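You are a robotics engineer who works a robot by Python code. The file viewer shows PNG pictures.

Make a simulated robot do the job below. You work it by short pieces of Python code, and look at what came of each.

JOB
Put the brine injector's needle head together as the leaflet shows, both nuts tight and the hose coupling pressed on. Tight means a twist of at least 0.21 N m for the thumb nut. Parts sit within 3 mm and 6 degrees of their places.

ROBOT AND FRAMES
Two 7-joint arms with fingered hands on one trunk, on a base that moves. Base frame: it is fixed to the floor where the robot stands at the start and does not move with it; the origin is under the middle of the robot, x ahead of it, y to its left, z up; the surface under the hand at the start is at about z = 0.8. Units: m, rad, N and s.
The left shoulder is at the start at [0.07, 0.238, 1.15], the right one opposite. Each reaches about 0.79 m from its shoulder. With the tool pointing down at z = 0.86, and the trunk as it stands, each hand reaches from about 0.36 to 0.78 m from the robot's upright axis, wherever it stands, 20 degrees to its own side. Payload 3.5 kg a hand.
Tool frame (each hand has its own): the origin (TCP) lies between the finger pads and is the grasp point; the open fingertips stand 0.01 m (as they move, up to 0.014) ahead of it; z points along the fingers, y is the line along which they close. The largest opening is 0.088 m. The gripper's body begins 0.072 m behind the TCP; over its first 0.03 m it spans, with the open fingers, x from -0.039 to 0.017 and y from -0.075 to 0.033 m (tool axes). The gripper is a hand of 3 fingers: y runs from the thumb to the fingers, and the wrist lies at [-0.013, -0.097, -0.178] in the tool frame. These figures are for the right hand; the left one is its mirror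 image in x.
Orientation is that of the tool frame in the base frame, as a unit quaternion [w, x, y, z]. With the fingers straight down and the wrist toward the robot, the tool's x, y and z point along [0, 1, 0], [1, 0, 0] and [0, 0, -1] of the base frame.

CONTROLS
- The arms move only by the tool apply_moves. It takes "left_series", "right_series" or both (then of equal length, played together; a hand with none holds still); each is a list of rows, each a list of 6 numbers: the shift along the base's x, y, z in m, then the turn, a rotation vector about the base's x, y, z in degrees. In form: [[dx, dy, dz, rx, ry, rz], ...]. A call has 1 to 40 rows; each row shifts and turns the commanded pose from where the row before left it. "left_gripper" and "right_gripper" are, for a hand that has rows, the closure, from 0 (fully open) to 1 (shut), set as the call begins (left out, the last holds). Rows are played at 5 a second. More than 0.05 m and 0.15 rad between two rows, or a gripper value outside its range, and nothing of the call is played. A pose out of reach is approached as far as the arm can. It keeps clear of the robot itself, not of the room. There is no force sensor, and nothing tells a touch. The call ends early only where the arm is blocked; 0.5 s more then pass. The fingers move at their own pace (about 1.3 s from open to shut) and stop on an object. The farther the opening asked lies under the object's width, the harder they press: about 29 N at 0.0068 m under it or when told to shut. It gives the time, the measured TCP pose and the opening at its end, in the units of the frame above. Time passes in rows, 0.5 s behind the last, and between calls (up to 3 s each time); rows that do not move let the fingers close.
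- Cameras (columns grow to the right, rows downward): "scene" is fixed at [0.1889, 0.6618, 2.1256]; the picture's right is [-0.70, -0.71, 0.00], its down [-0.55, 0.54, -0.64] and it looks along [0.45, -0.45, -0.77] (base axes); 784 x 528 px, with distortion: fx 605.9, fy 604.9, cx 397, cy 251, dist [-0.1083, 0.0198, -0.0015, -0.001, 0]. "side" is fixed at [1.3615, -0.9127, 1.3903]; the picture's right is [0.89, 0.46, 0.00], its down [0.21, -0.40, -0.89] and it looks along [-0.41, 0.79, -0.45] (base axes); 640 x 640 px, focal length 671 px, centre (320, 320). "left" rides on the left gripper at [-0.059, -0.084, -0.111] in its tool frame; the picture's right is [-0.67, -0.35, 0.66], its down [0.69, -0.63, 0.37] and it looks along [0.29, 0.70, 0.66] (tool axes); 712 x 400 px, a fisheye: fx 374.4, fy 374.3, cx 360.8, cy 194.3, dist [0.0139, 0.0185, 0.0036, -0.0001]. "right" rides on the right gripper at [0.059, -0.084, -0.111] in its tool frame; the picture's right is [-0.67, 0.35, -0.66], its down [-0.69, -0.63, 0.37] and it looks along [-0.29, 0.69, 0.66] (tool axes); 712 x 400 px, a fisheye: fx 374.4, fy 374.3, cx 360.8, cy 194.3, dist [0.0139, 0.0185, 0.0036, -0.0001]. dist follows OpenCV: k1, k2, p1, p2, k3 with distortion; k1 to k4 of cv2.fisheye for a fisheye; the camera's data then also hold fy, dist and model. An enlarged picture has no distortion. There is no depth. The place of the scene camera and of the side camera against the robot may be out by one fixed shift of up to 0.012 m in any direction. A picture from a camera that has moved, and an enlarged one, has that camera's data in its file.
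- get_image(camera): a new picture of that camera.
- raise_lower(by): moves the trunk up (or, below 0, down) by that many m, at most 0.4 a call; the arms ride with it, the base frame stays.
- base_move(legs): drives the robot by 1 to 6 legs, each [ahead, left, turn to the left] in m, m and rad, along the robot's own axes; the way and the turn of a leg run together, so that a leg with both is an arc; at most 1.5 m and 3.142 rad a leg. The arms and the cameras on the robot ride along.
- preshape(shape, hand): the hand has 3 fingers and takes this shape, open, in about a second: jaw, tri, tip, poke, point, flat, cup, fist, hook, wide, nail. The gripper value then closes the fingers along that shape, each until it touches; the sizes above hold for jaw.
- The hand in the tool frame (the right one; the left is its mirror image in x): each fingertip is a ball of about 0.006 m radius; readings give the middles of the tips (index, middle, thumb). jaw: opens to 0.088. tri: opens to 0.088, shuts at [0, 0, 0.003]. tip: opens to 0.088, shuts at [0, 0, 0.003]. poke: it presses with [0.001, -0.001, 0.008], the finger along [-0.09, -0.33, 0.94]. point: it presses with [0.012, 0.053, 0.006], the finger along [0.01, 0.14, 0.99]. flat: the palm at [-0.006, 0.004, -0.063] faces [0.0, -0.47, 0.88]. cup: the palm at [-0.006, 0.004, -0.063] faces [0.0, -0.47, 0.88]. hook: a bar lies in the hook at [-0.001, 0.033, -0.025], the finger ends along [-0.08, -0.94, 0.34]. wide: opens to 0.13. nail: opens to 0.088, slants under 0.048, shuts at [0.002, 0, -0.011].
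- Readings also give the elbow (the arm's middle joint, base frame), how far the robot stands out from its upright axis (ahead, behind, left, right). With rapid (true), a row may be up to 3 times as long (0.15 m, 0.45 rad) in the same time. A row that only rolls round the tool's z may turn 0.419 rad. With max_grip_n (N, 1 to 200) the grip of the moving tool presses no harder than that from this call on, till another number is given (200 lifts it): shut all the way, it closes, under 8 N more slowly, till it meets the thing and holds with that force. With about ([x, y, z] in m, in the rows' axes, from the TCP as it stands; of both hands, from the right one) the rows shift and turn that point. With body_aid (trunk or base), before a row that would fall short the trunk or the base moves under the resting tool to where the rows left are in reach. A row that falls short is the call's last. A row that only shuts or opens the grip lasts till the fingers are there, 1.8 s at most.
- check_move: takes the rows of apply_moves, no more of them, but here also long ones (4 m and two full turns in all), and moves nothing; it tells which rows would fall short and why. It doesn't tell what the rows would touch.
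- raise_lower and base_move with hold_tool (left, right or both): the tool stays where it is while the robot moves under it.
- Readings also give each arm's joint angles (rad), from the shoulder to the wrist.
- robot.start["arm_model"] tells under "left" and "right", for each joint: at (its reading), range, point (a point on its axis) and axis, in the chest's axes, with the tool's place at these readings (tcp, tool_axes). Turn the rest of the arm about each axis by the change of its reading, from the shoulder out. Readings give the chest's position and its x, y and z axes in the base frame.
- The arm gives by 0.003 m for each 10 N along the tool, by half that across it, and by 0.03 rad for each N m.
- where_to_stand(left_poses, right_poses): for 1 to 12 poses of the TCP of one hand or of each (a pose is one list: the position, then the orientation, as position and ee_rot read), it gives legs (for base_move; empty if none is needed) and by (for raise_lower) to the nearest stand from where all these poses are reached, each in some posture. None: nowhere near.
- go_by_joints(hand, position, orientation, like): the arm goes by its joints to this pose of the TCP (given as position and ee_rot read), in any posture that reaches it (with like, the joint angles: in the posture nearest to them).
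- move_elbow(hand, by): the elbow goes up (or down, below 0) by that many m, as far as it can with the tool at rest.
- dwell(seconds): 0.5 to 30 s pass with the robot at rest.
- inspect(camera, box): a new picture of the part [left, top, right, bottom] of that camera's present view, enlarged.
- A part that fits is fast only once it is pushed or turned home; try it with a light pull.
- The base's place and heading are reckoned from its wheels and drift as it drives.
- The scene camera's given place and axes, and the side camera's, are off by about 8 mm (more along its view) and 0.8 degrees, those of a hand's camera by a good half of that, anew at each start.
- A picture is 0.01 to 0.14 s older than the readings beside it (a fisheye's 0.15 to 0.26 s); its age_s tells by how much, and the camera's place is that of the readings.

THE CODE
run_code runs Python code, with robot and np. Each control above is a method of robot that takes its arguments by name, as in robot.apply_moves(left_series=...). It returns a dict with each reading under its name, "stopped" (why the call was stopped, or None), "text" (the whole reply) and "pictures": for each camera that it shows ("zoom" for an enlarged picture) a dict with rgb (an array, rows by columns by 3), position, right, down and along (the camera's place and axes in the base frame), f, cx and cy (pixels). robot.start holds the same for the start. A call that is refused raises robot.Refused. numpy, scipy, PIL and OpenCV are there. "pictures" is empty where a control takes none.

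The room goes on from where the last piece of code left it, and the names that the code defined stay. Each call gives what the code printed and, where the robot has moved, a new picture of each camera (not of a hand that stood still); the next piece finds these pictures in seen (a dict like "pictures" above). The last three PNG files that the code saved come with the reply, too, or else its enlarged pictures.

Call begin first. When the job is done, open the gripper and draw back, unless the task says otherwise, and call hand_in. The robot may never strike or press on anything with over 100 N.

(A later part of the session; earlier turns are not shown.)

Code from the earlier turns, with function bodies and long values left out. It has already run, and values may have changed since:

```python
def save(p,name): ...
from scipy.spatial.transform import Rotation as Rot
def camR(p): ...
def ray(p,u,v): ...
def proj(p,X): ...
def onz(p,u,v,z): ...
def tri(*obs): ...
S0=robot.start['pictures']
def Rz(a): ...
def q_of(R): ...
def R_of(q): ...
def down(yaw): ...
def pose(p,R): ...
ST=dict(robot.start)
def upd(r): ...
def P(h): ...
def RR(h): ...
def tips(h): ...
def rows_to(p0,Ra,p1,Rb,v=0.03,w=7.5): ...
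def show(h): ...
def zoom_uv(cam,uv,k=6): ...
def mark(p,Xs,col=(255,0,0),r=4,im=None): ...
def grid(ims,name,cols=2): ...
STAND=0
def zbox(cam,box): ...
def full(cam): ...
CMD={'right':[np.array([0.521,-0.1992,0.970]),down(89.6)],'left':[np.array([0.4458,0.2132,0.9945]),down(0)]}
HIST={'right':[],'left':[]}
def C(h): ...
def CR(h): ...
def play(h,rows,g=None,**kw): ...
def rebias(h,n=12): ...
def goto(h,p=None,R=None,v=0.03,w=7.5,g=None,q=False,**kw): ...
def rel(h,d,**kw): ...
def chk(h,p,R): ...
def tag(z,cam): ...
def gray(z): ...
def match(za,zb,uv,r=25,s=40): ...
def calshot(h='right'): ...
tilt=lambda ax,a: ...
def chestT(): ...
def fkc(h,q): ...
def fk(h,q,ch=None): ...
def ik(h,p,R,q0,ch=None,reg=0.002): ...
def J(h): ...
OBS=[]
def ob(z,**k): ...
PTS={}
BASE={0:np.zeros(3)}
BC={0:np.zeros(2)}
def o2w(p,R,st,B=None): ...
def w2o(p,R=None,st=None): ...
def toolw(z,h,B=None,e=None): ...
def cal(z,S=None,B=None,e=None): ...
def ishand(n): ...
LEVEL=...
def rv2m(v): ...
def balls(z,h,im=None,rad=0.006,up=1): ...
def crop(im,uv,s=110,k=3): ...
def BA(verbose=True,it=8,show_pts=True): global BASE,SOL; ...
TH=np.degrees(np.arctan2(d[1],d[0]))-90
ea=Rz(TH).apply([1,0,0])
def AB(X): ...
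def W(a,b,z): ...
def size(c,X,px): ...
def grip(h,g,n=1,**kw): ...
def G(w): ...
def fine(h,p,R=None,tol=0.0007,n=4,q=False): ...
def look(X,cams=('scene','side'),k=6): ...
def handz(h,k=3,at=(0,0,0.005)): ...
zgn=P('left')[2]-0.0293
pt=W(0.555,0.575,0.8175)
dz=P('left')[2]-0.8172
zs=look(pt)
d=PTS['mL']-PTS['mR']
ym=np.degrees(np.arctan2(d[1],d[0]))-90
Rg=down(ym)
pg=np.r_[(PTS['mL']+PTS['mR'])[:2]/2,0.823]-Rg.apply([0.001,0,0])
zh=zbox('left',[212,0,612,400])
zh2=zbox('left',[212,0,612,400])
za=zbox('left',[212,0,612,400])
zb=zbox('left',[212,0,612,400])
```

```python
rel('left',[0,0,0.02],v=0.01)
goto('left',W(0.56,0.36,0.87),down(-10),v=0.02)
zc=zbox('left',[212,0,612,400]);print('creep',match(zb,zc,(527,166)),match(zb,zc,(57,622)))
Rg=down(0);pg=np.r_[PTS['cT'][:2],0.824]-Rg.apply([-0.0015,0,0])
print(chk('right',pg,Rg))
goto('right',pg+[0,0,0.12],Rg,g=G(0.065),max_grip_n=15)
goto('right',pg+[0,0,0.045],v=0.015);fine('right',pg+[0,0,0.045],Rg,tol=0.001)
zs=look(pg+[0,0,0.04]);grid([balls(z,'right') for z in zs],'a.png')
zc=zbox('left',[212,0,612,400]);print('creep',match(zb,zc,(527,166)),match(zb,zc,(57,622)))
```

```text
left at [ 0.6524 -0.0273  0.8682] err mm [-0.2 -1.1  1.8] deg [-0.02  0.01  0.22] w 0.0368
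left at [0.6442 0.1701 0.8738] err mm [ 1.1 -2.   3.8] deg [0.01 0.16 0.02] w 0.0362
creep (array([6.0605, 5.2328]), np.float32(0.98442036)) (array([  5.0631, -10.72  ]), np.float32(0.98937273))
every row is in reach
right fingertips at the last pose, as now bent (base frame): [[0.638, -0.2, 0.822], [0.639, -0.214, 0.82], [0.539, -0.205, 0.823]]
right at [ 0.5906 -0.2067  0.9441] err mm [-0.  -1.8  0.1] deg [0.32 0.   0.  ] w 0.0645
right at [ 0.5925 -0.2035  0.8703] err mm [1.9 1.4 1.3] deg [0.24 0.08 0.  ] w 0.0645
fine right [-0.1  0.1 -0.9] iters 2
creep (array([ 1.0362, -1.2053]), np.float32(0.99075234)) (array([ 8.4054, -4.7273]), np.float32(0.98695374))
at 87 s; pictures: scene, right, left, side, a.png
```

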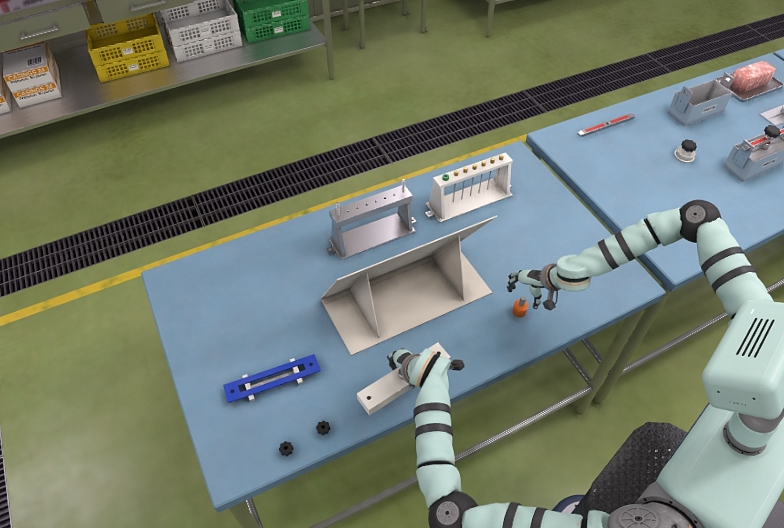

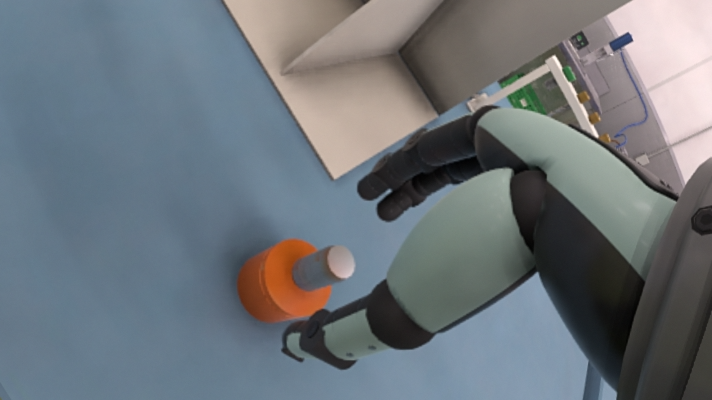

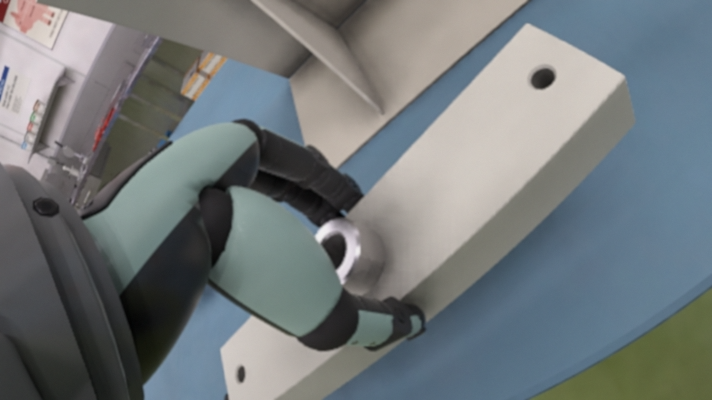

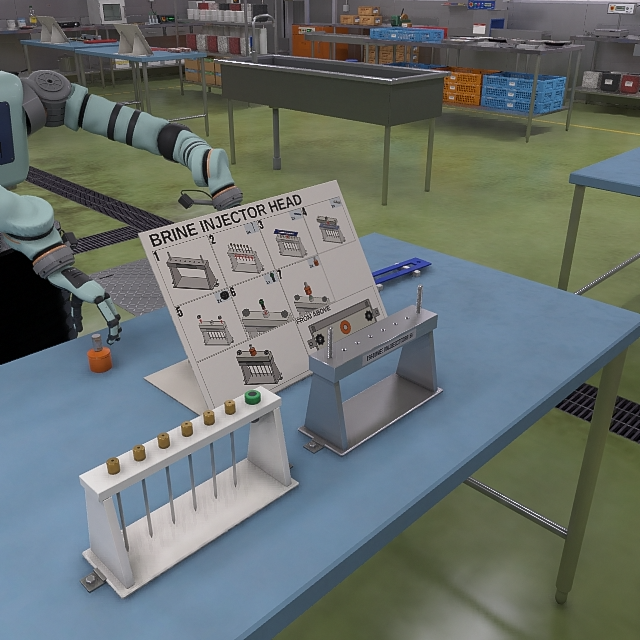

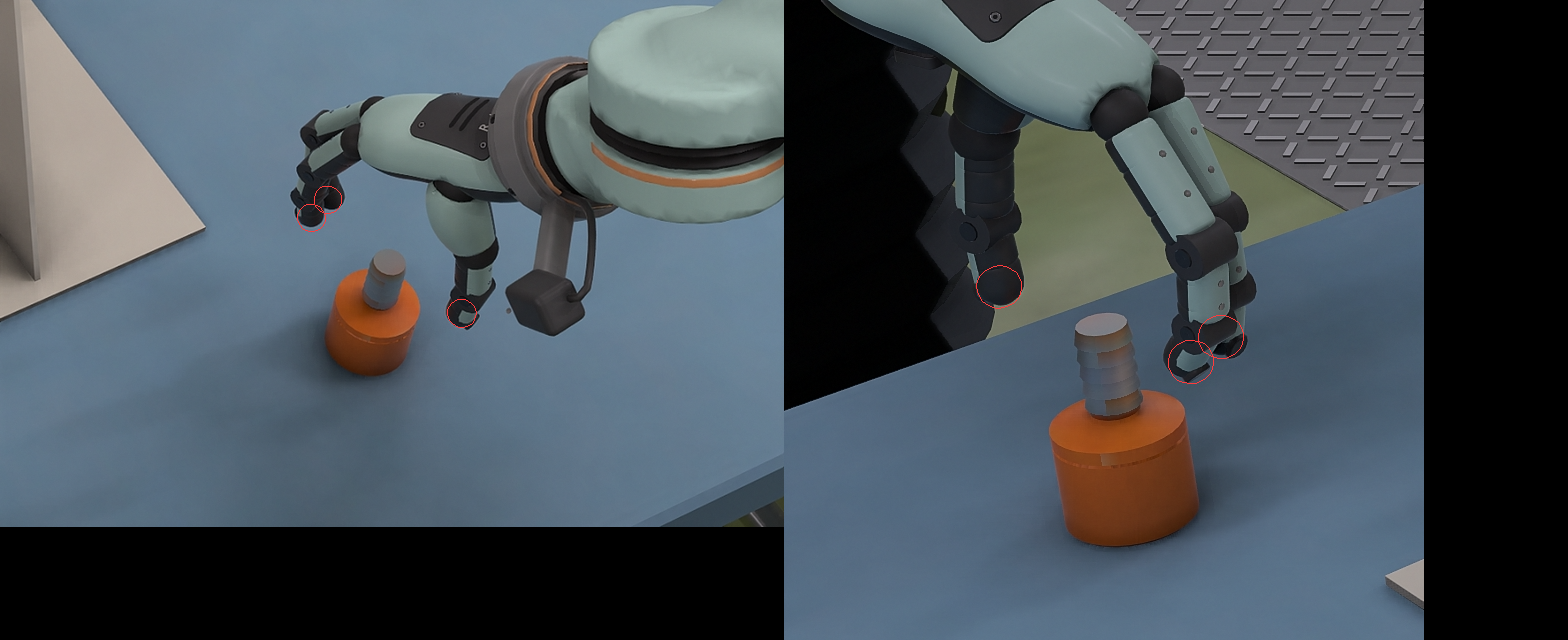

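```python
rel('right',[0,0,-0.045],v=0.01);fine('right',pg,Rg,tol=0.001)
grip('right',1.0,3,max_grip_n=15);zgc=P('right')[2]
zca=handz('right')
rel('right',[0,0,0.04],v=0.008)
for i in range(3):
    upd(robot.dwell(seconds=8))
    zc=zbox('left',[212,0,612,400]);print('creep',match(zb,zc,(527,166))[0],match(zb,zc,(57,622))[0],ST['left_width'],ST['left_fingertips'],ST['right_width'])
zcb=handz('right')
grid([zca,zcb],'a.png');grid([zc,handz('left')],'b.png')
```

```text
right at [ 0.5901 -0.206   0.8238] err mm [-0.1  0.3  1.5] deg [ 0.09  0.08 -0.  ] w 0.0645
fine right [-0.6  0.1 -0.6] iters 3
right g 1.0 w 0.0282 [[0.0053, 0.0168, 0.0037], [-0.0082, 0.0192, 0.0033], [-0.0003, -0.0243, 0.0018]]
right at [ 0.5897 -0.2053  0.8641] err mm [-0.2 -0.9  0.8] deg [0.01 0.   0.  ] w 0.0282
creep [7.1419 3.1516] [ 3.7893 -5.88  ] 0.0358 [[-0.0044, 0.0272, 0.0039], [0.0111, 0.0274, 0.0022], [0.0003, -0.0295, 0.0029]] 0.0277
creep [ 9.1097 -2.2864] [ 5.6344 -5.1503] 0.0359 [[-0.0061, 0.0264, 0.0044], [0.0078, 0.0267, 0.003], [-0.0012, -0.0286, 0.0031]] 0.0261
creep [5.7446 0.9677] [ 4.6041 -5.2454] 0.0359 [[-0.0046, 0.0272, 0.0046], [0.0088, 0.0265, 0.0019], [0.0001, -0.0292, 0.0024]] 0.0268
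at 119 s; pictures: scene, right, side, a.png, b.png
```

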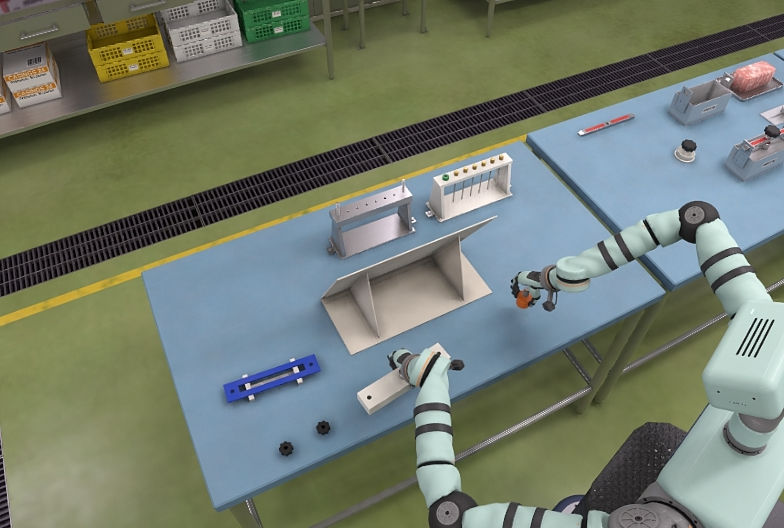

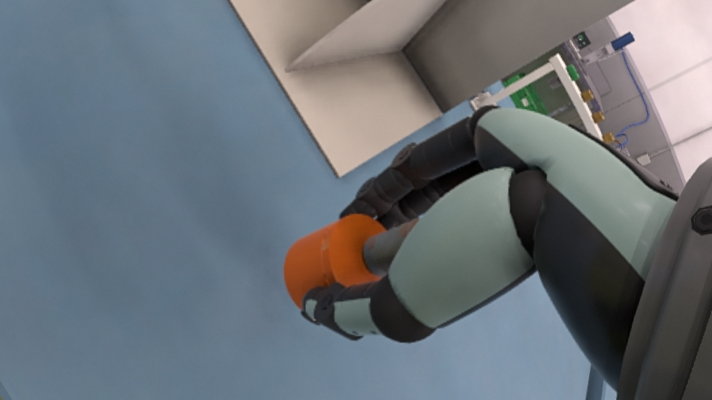

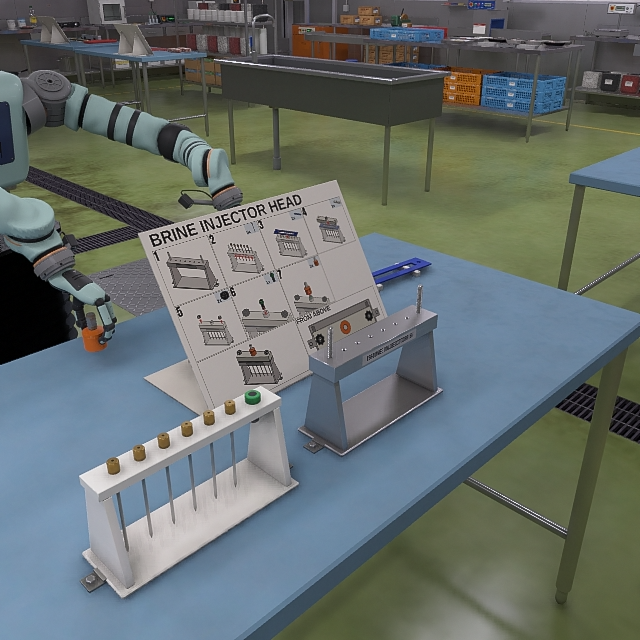

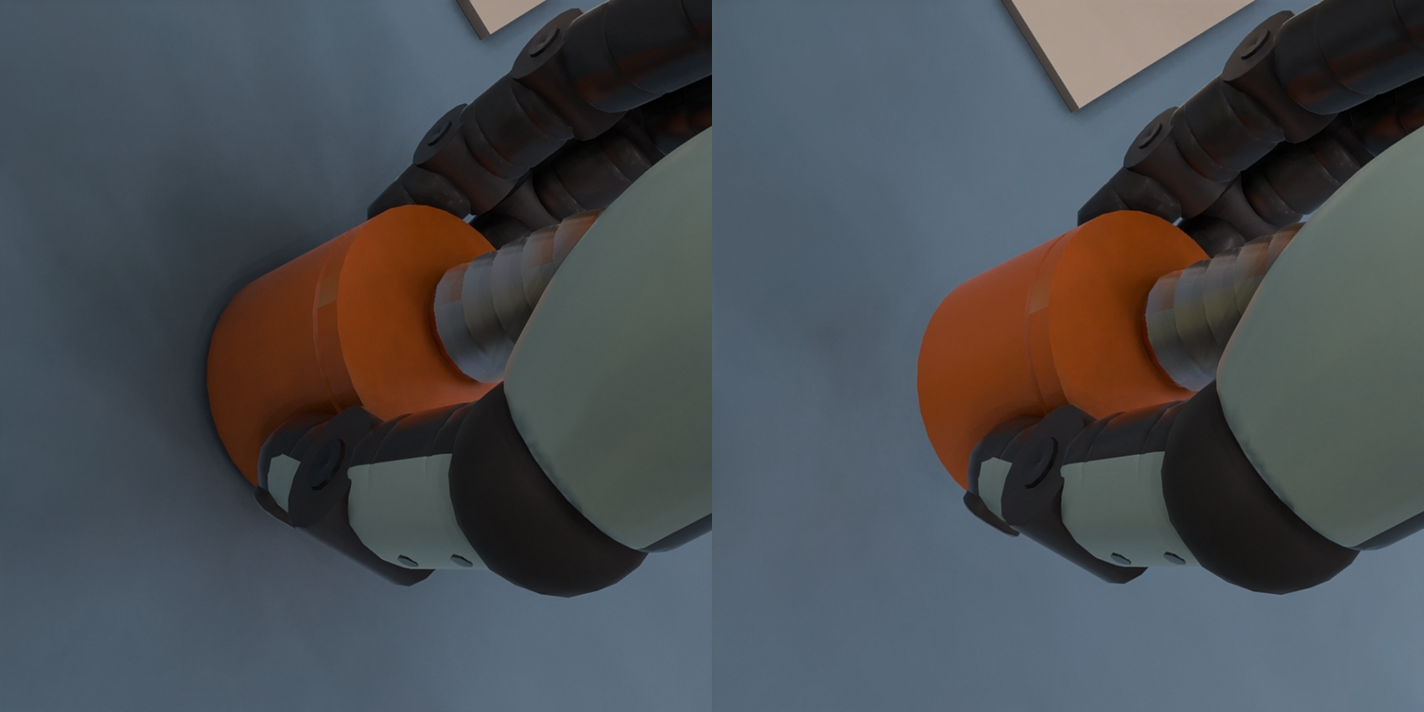

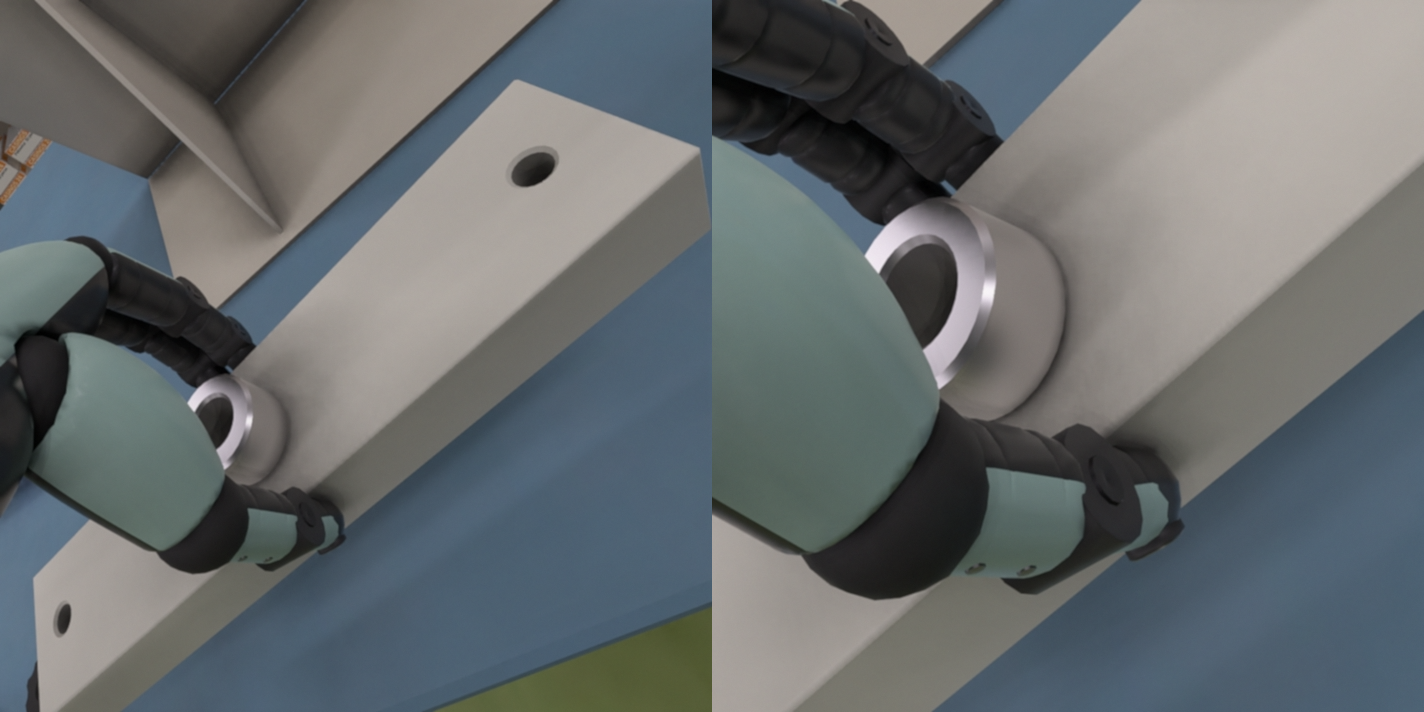

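```python
goto('right',[0.53,-0.17,0.90],down(0),v=0.02)
goto('left',[0.53,0.17,0.90],down(0),v=0.02)
def RB(): return np.array(ST['robot x, y, heading'],float)
def rb_ab():
    x,y,t=RB();p,R=o2w([x,y,0],Rot.from_rotvec([0,0,t]),STAND);return np.r_[AB(p)[:2],((R.as_rotvec(degrees=True)[2]-TH+180)%360)-180]
def sync():
    for h in CMD: CMD[h]=[P(h),RR(h)];HIST[h]=[]
def drive(legs):
    global STAND
    r=upd(robot.base_move(legs=[[float(x) for x in l] for l in legs]))
    old=STAND;STAND=max(BASE)+1;c=RB()[:2];w,_=o2w(np.r_[c,0],None,old)
    BC[STAND]=c;BASE[STAND]=np.r_[w[:2]-c,BASE[old][2]]
    sync();print('robot',RB(),'ab',rb_ab(),'out',ST['stands out'],'w',ST['left_width'],ST['right_width'],'t',ST['time_s'],'|',r['text'].split('time_s')[0]);return r
drive([[0,0.15,np.radians(TH)]])
zc=zbox('left',[212,0,612,400]);print('creep',match(zb,zc,(527,166))[0],match(zb,zc,(57,622))[0])
```

```text
right at [ 0.5294 -0.1697  0.9031] err mm [-0.6  0.3  3.1] deg [-0.16  0.    0.  ] w 0.0267
left at [0.5292 0.1673 0.9044] err mm [-0.8 -2.7  4.4] deg [-0.08  0.08 -0.16] w 0.0357
robot [ 0.026   0.1533 -0.309 ] ab [-0.022   0.1539  0.0457] out [0.584, 0.253, 0.498, 0.467] w 0.0357 0.0267 t 124.1 | 
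creep [18.5516 16.015 ] [  3.8468 -21.6057]
at 124 s; pictures: scene, right, left, side, 180_zoom.png
```

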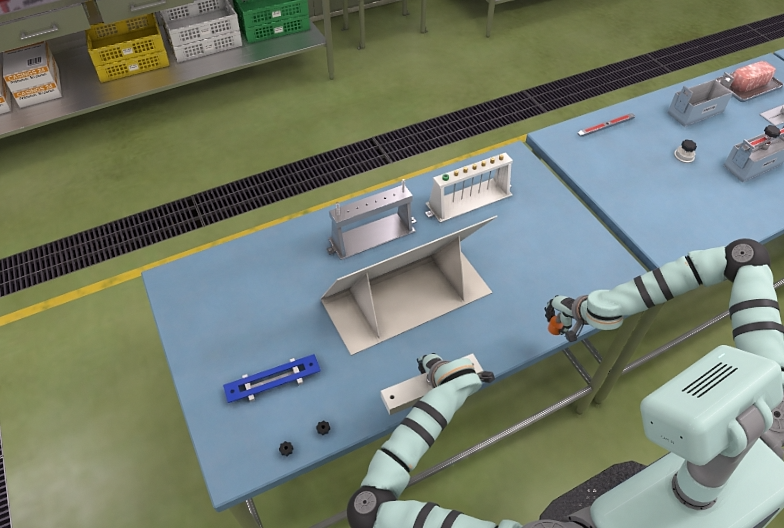

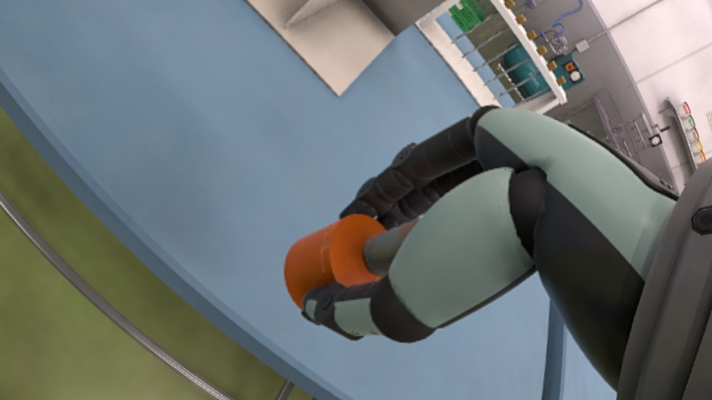

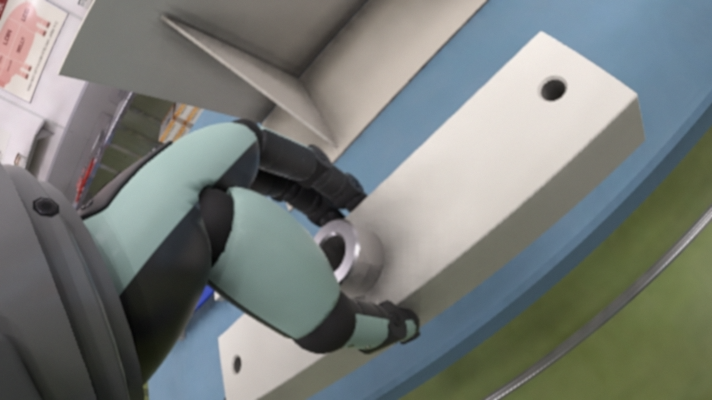

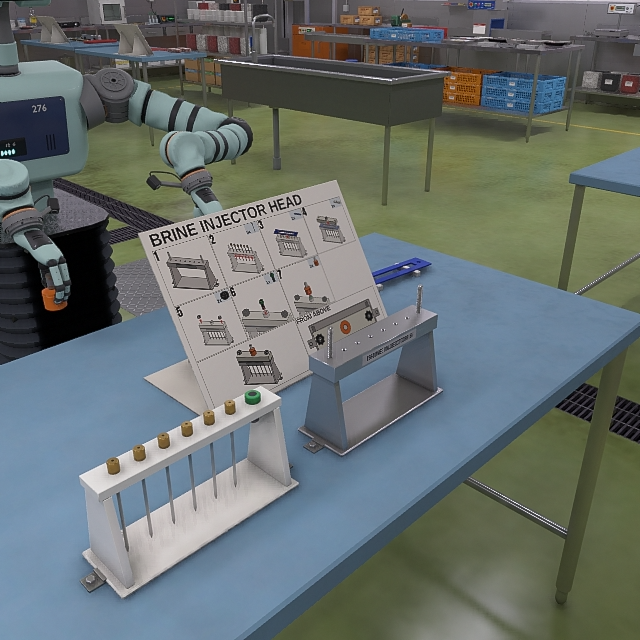

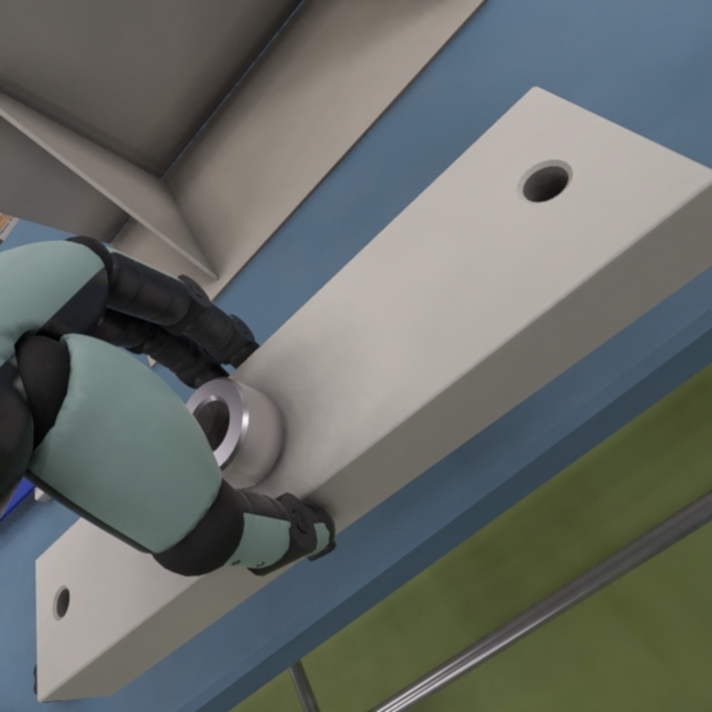

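```python
def mstate():
    zc=zbox('left',[212,0,612,400]);print('creep',np.round(match(zb,zc,(527,166),s=60)[0]),np.round(match(zb,zc,(57,622),s=60)[0]),ST['left_width'],np.round(np.array(ST['left_fingertips'])*1e3,1).tolist(),ST['right_width']);return zc
mstate()
rel('left',ea*0.06+[0,0,-0.03],v=0.015)
for i in range(6):
    upd(robot.dwell(seconds=1.0));zc=mstate()
grid([zc,handz('left')],'a.png')
```

```text
creep [19. 16.] [  4. -22.] 0.0357 [[-6.4, 26.1, 4.1], [10.3, 28.3, 2.6], [3.0, -29.2, 2.4]] 0.0267
left at [0.6366 0.1331 0.8736] err mm [ 1.   0.1 -1.4] deg [ 0.09  0.07 -0.  ] w 0.0363
creep [ 7. -1.] [ 9. -5.] 0.0355 [[-6.4, 26.1, 4.1], [9.1, 27.6, 2.7], [0.5, -29.5, 2.0]] 0.0267
creep [ 7. -1.] [ 9. -5.] 0.0355 [[-6.4, 26.1, 4.1], [9.1, 27.6, 2.7], [0.5, -29.5, 2.0]] 0.0269
creep [ 7. -1.] [ 9. -5.] 0.0355 [[-6.4, 26.1, 4.1], [9.1, 27.6, 2.7], [0.5, -29.5, 2.0]] 0.0269
creep [ 8. -1.] [ 9. -5.] 0.0355 [[-6.4, 26.1, 4.1], [9.1, 27.6, 2.7], [0.5, -29.5, 2.0]] 0.0269
creep [ 8. -1.] [ 9. -5.] 0.0355 [[-6.4, 26.1, 4.1], [9.1, 27.6, 2.7], [0.5, -29.5, 2.0]] 0.0269
creep [15.  5.] [  8. -14.] 0.0356 [[-6.4, 26.1, 4.1], [7.3, 27.1, 2.8], [0.7, -28.8, 3.0]] 0.0269
at 132 s; pictures: scene, left, side, a.png
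```

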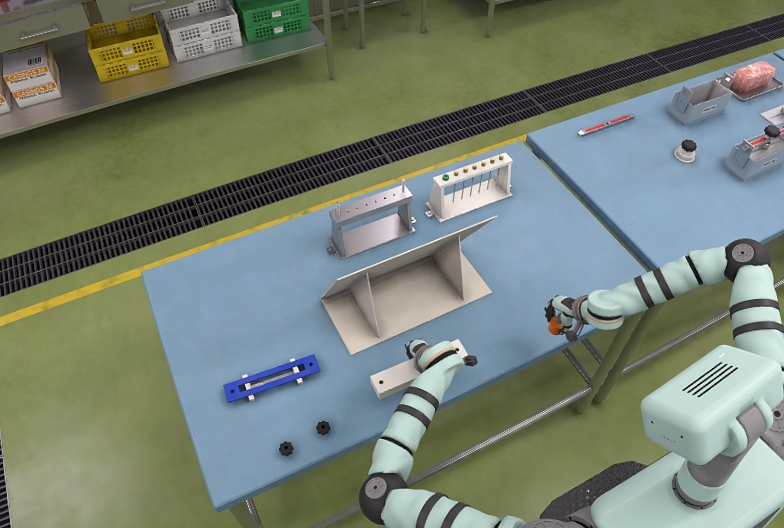

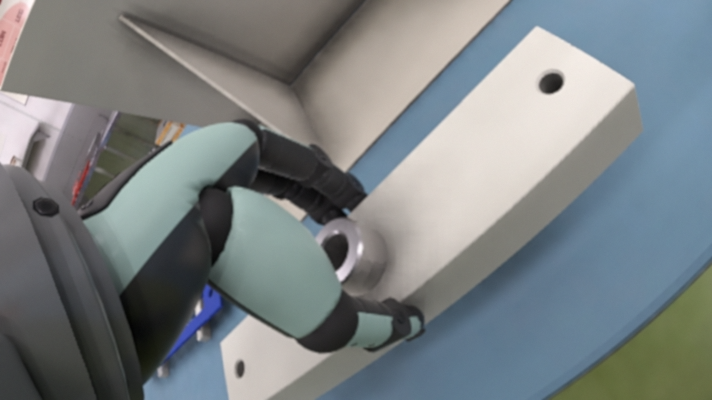

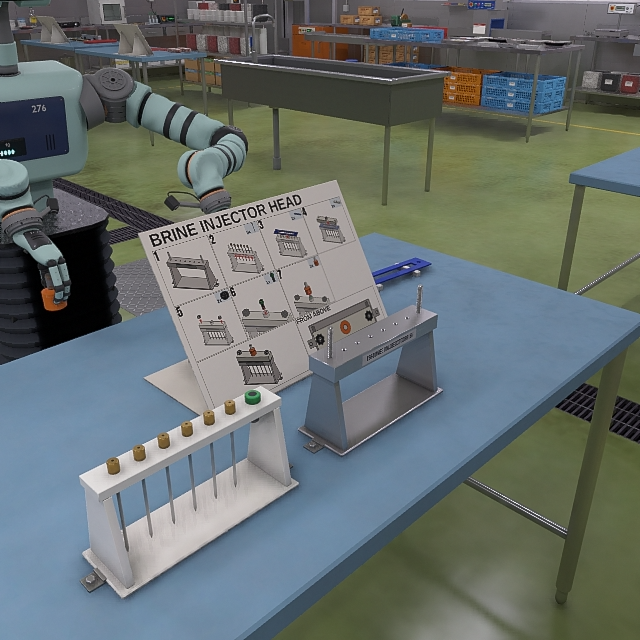

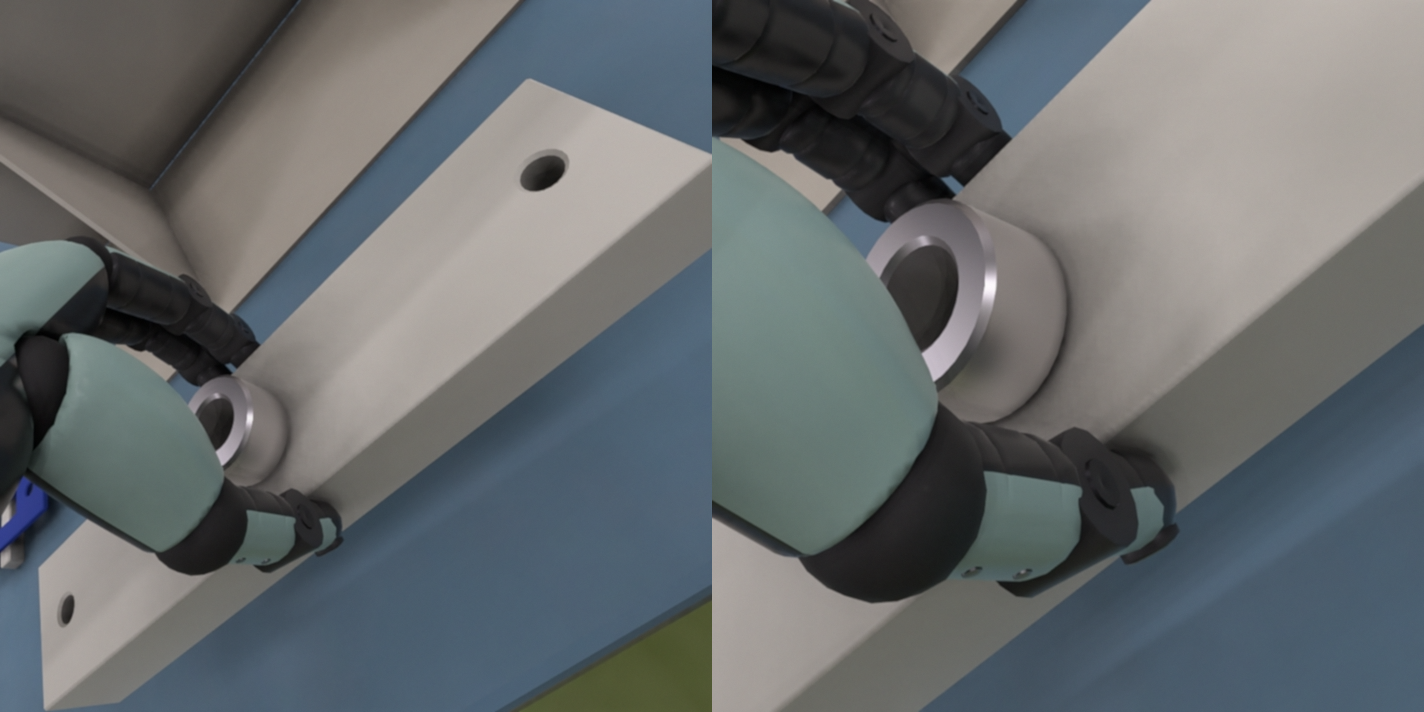

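```python
rel('left',-ea*0.04+[0,0,0.015],v=0.015)
drive([[0.06,0.33,0]]);mstate()
drive([[0.0,0.845-rb_ab()[1],0]]);zc=mstate()
```

```text
left at [0.5987 0.1451 0.8908] err mm [ 1.2 -0.1  0.8] deg [ 0.07 -0.09  0.  ] w 0.0359
robot [ 0.1826  0.4504 -0.313 ] ab [ 0.0366  0.4846 -0.1835] out [0.606, 0.247, 0.49, 0.466] w 0.0364 0.0269 t 135.2 | 
creep [ 6. -1.] [11. -7.] 0.0364 [[-5.1, 25.8, 2.9], [9.7, 26.8, 3.3], [0.0, -28.8, 2.1]] 0.0269
robot [ 0.2965  0.8024 -0.314 ] ab [ 0.0378  0.8546 -0.2408] out [0.605, 0.246, 0.492, 0.463] w 0.0364 0.0269 t 137.4 | 
creep [ 5. -1.] [11. -6.] 0.0364 [[-5.1, 25.8, 2.9], [9.7, 26.8, 3.3], [0.0, -28.8, 2.1]] 0.0269
at 137 s; pictures: scene, right, left, side, 200_zoom.png, 202_zoom.png
```

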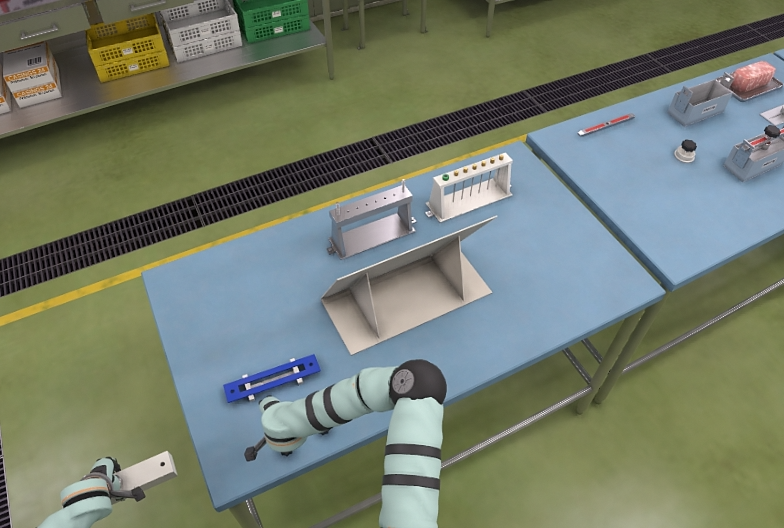

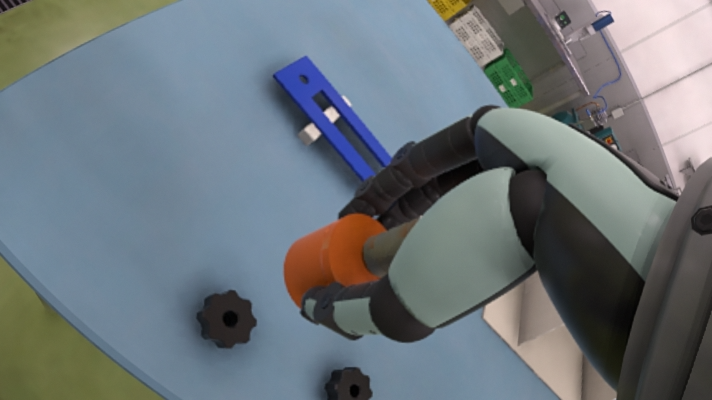

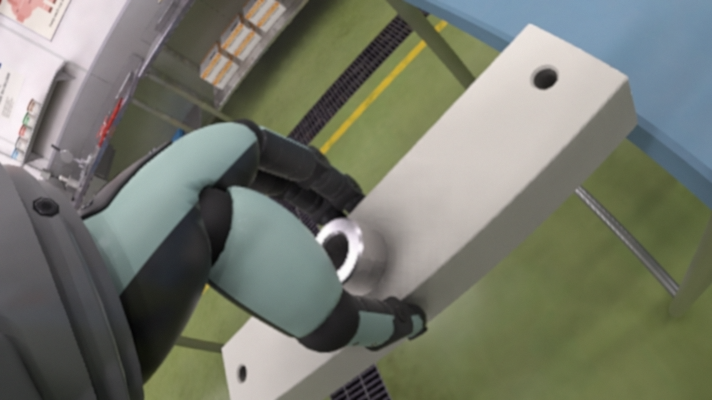

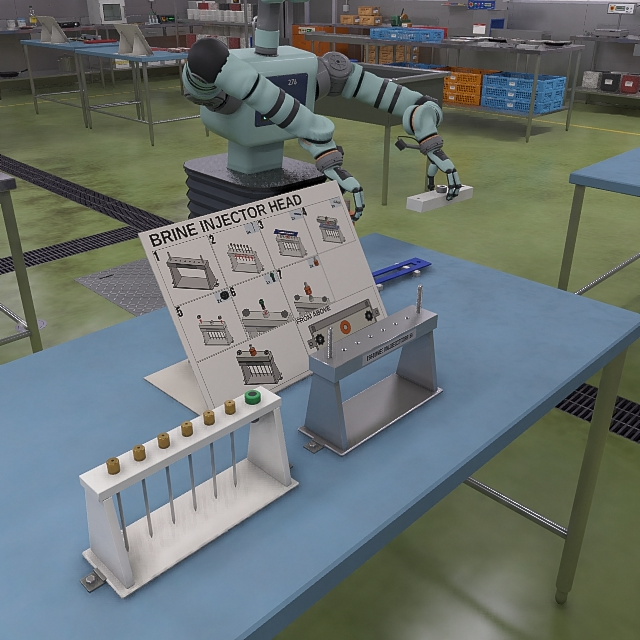

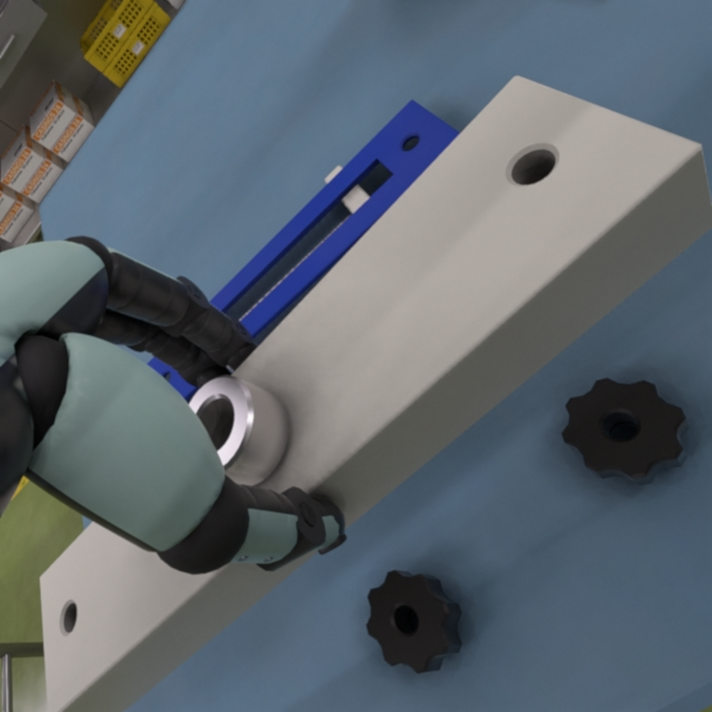

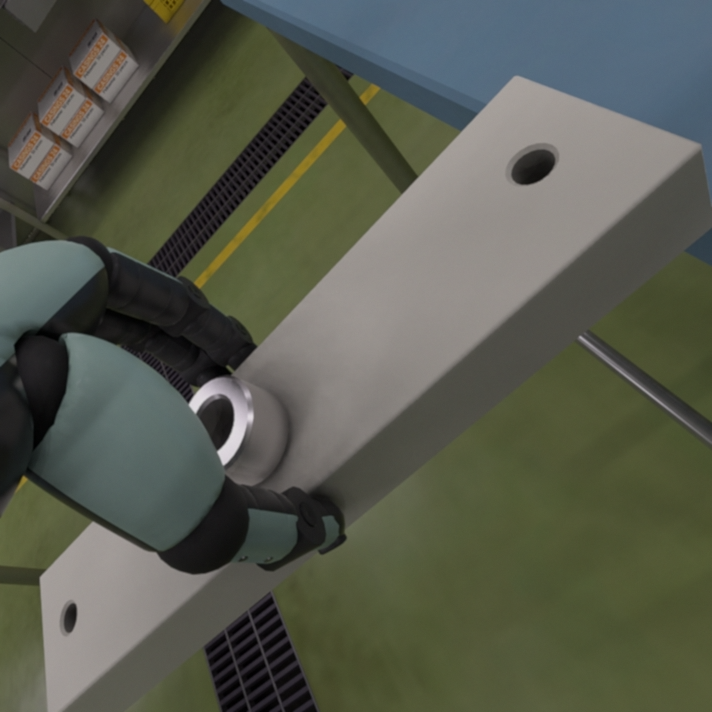

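```python
drive([[0,0.457*np.pi/4,-np.pi/4]]);mstate()
drive([[0,0.457*np.pi/4,-np.pi/4]]);mstate()
drive([[0,0.87-rb_ab()[0],0]]);zc=mstate()
zr1=zbox('right',[100,0,500,400]);zl1=zbox('left',[212,0,612,400])
zs=look(P('left')+[0,0,0.06])+look(P('right')+[0,0,0.06])
grid([zs[0],zs[2],zs[1],zs[3]],'a.png')
```

```text
robot [ 0.522   1.0709 -1.083 ] ab [  0.1707   1.1791 -44.3013] out [0.605, 0.263, 0.491, 0.464] w 0.0359 0.0269 t 139.7 | 
creep [ 4. -2.] [12. -7.] 0.0359 [[-5.1, 25.8, 2.9], [9.7, 26.8, 3.3], [0.0, -28.8, 2.1]] 0.0269
robot [ 0.8789  1.1057 -1.871 ] ab [  0.5      1.321  -89.4503] out [0.605, 0.255, 0.487, 0.469] w 0.0358 0.0271 t 142.3 | 
creep [ 3. -2.] [12. -6.] 0.0358 [[-5.1, 25.8, 2.9], [9.7, 26.8, 3.3], [0.0, -28.8, 2.1]] 0.0271
robot [ 1.236   0.9961 -1.867 ] ab [  0.8735   1.3255 -89.2211] out [0.606, 0.254, 0.49, 0.466] w 0.0354 0.0271 t 145.1 | 
creep [7. 1.] [ 12. -11.] 0.0354 [[-6.0, 25.9, 3.3], [9.6, 27.0, 2.8], [1.3, -29.2, 2.0]] 0.0271
at 145 s; pictures: scene, right, left, side, a.png
```

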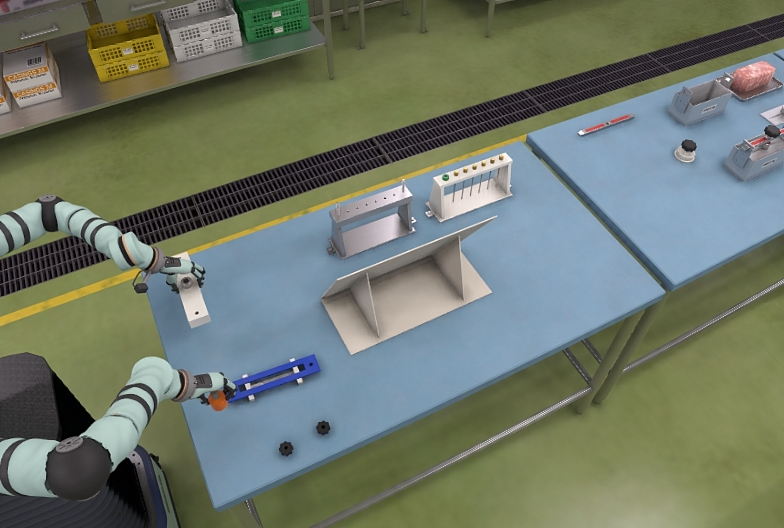

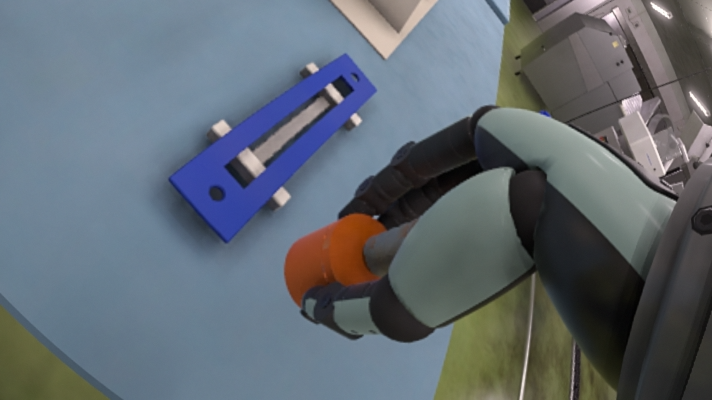

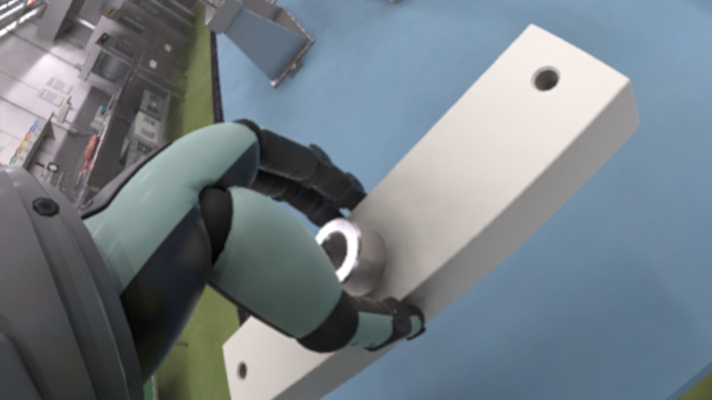

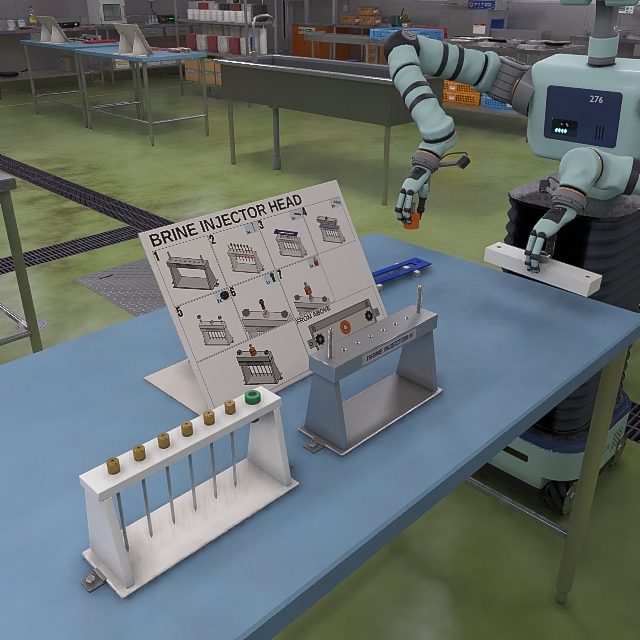

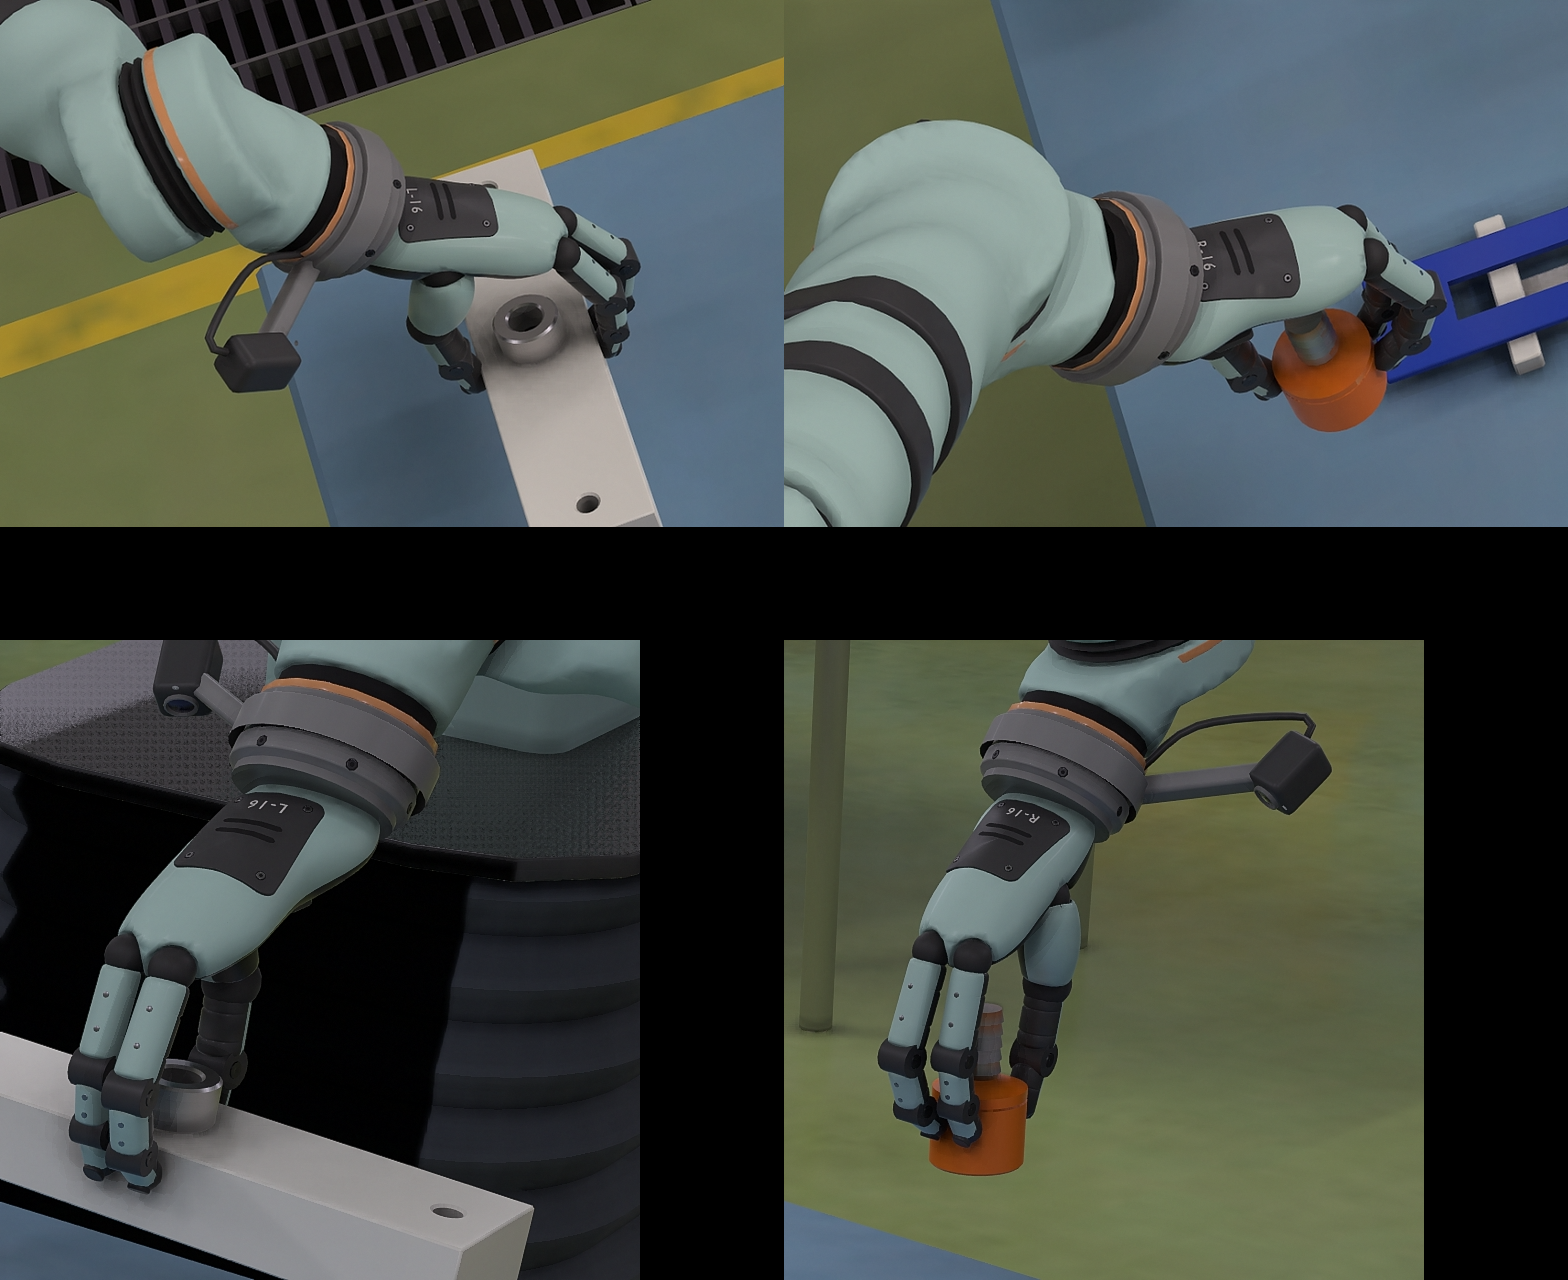

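```python
ob(zs[0],LsA=(486,223),LsC=(410,228));ob(zs[2],sB=(503,278),sA=(485,220),sD=(422,286))
ob(zs[1],LsB=(261,235),LsD=(308,169),LsA=(190,214));ob(zs[3],sA=(224,228),sC=(271,182),sD=(216,164))
def BAx(**k):
    used={z['stand'] for z,_,_ in OBS}|{0};keep={s:BASE[s] for s in BASE if s not in used}
    for s in keep: del BASE[s]
    BA(**k);BASE.update(keep)
BAx(show_pts=False);print(rb_ab())
sd=cal(S0['side']);sc=cal(S0['scene'])
print('base pts',AB(onz(sd,553,510,0.0)),AB(onz(sd,500,478,0.06)),AB(onz(sc,160,465,0.2)),'pedestal',AB(tri((sc,43,357),(sd,600,215))[0]))
zz=zbox('side',[470,380,640,550]);zy=zbox('scene',[0,340,280,528]);grid([zz,zy],'a.png')
```

```text
rms px 0.4729825907473176 pose rms [0.3741 0.2728 0.3776 0.6077 0.7277 1.2086]
scene [  2.359    3.8449  -7.3356 -12.3687   1.1437  -3.0451] sd [2.2 2.2 2.2 1.5 1.4 1.5]
side [11.8798 -8.4264 -1.6776  3.1955 -0.1769 -3.5072] sd [2.3 1.9 2.1 1.2 1.3 1.5]
right [-4.508   1.3551  3.3154 -1.0616 -3.8282 -4.5555] sd [0.9 0.7 0.9 2.1 2.5 2.1]
left [-0.2353 -1.3405 -5.1321 -3.6328 -4.9934 -3.2915] sd [0.7 0.8 0.9 3.6 2.2 2.2]
BASE 6 [-30.2222 -29.2998 -13.1555] sd [2.2 1.7 3. ]
[  0.8536   1.2884 -89.9749]
base pts [1.0061 1.1117 0.    ] [0.8513 1.0592 0.06  ] [0.94   1.0436 0.2   ] pedestal [0.9738 1.111  0.896 ]
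at 145 s; pictures: a.png
```

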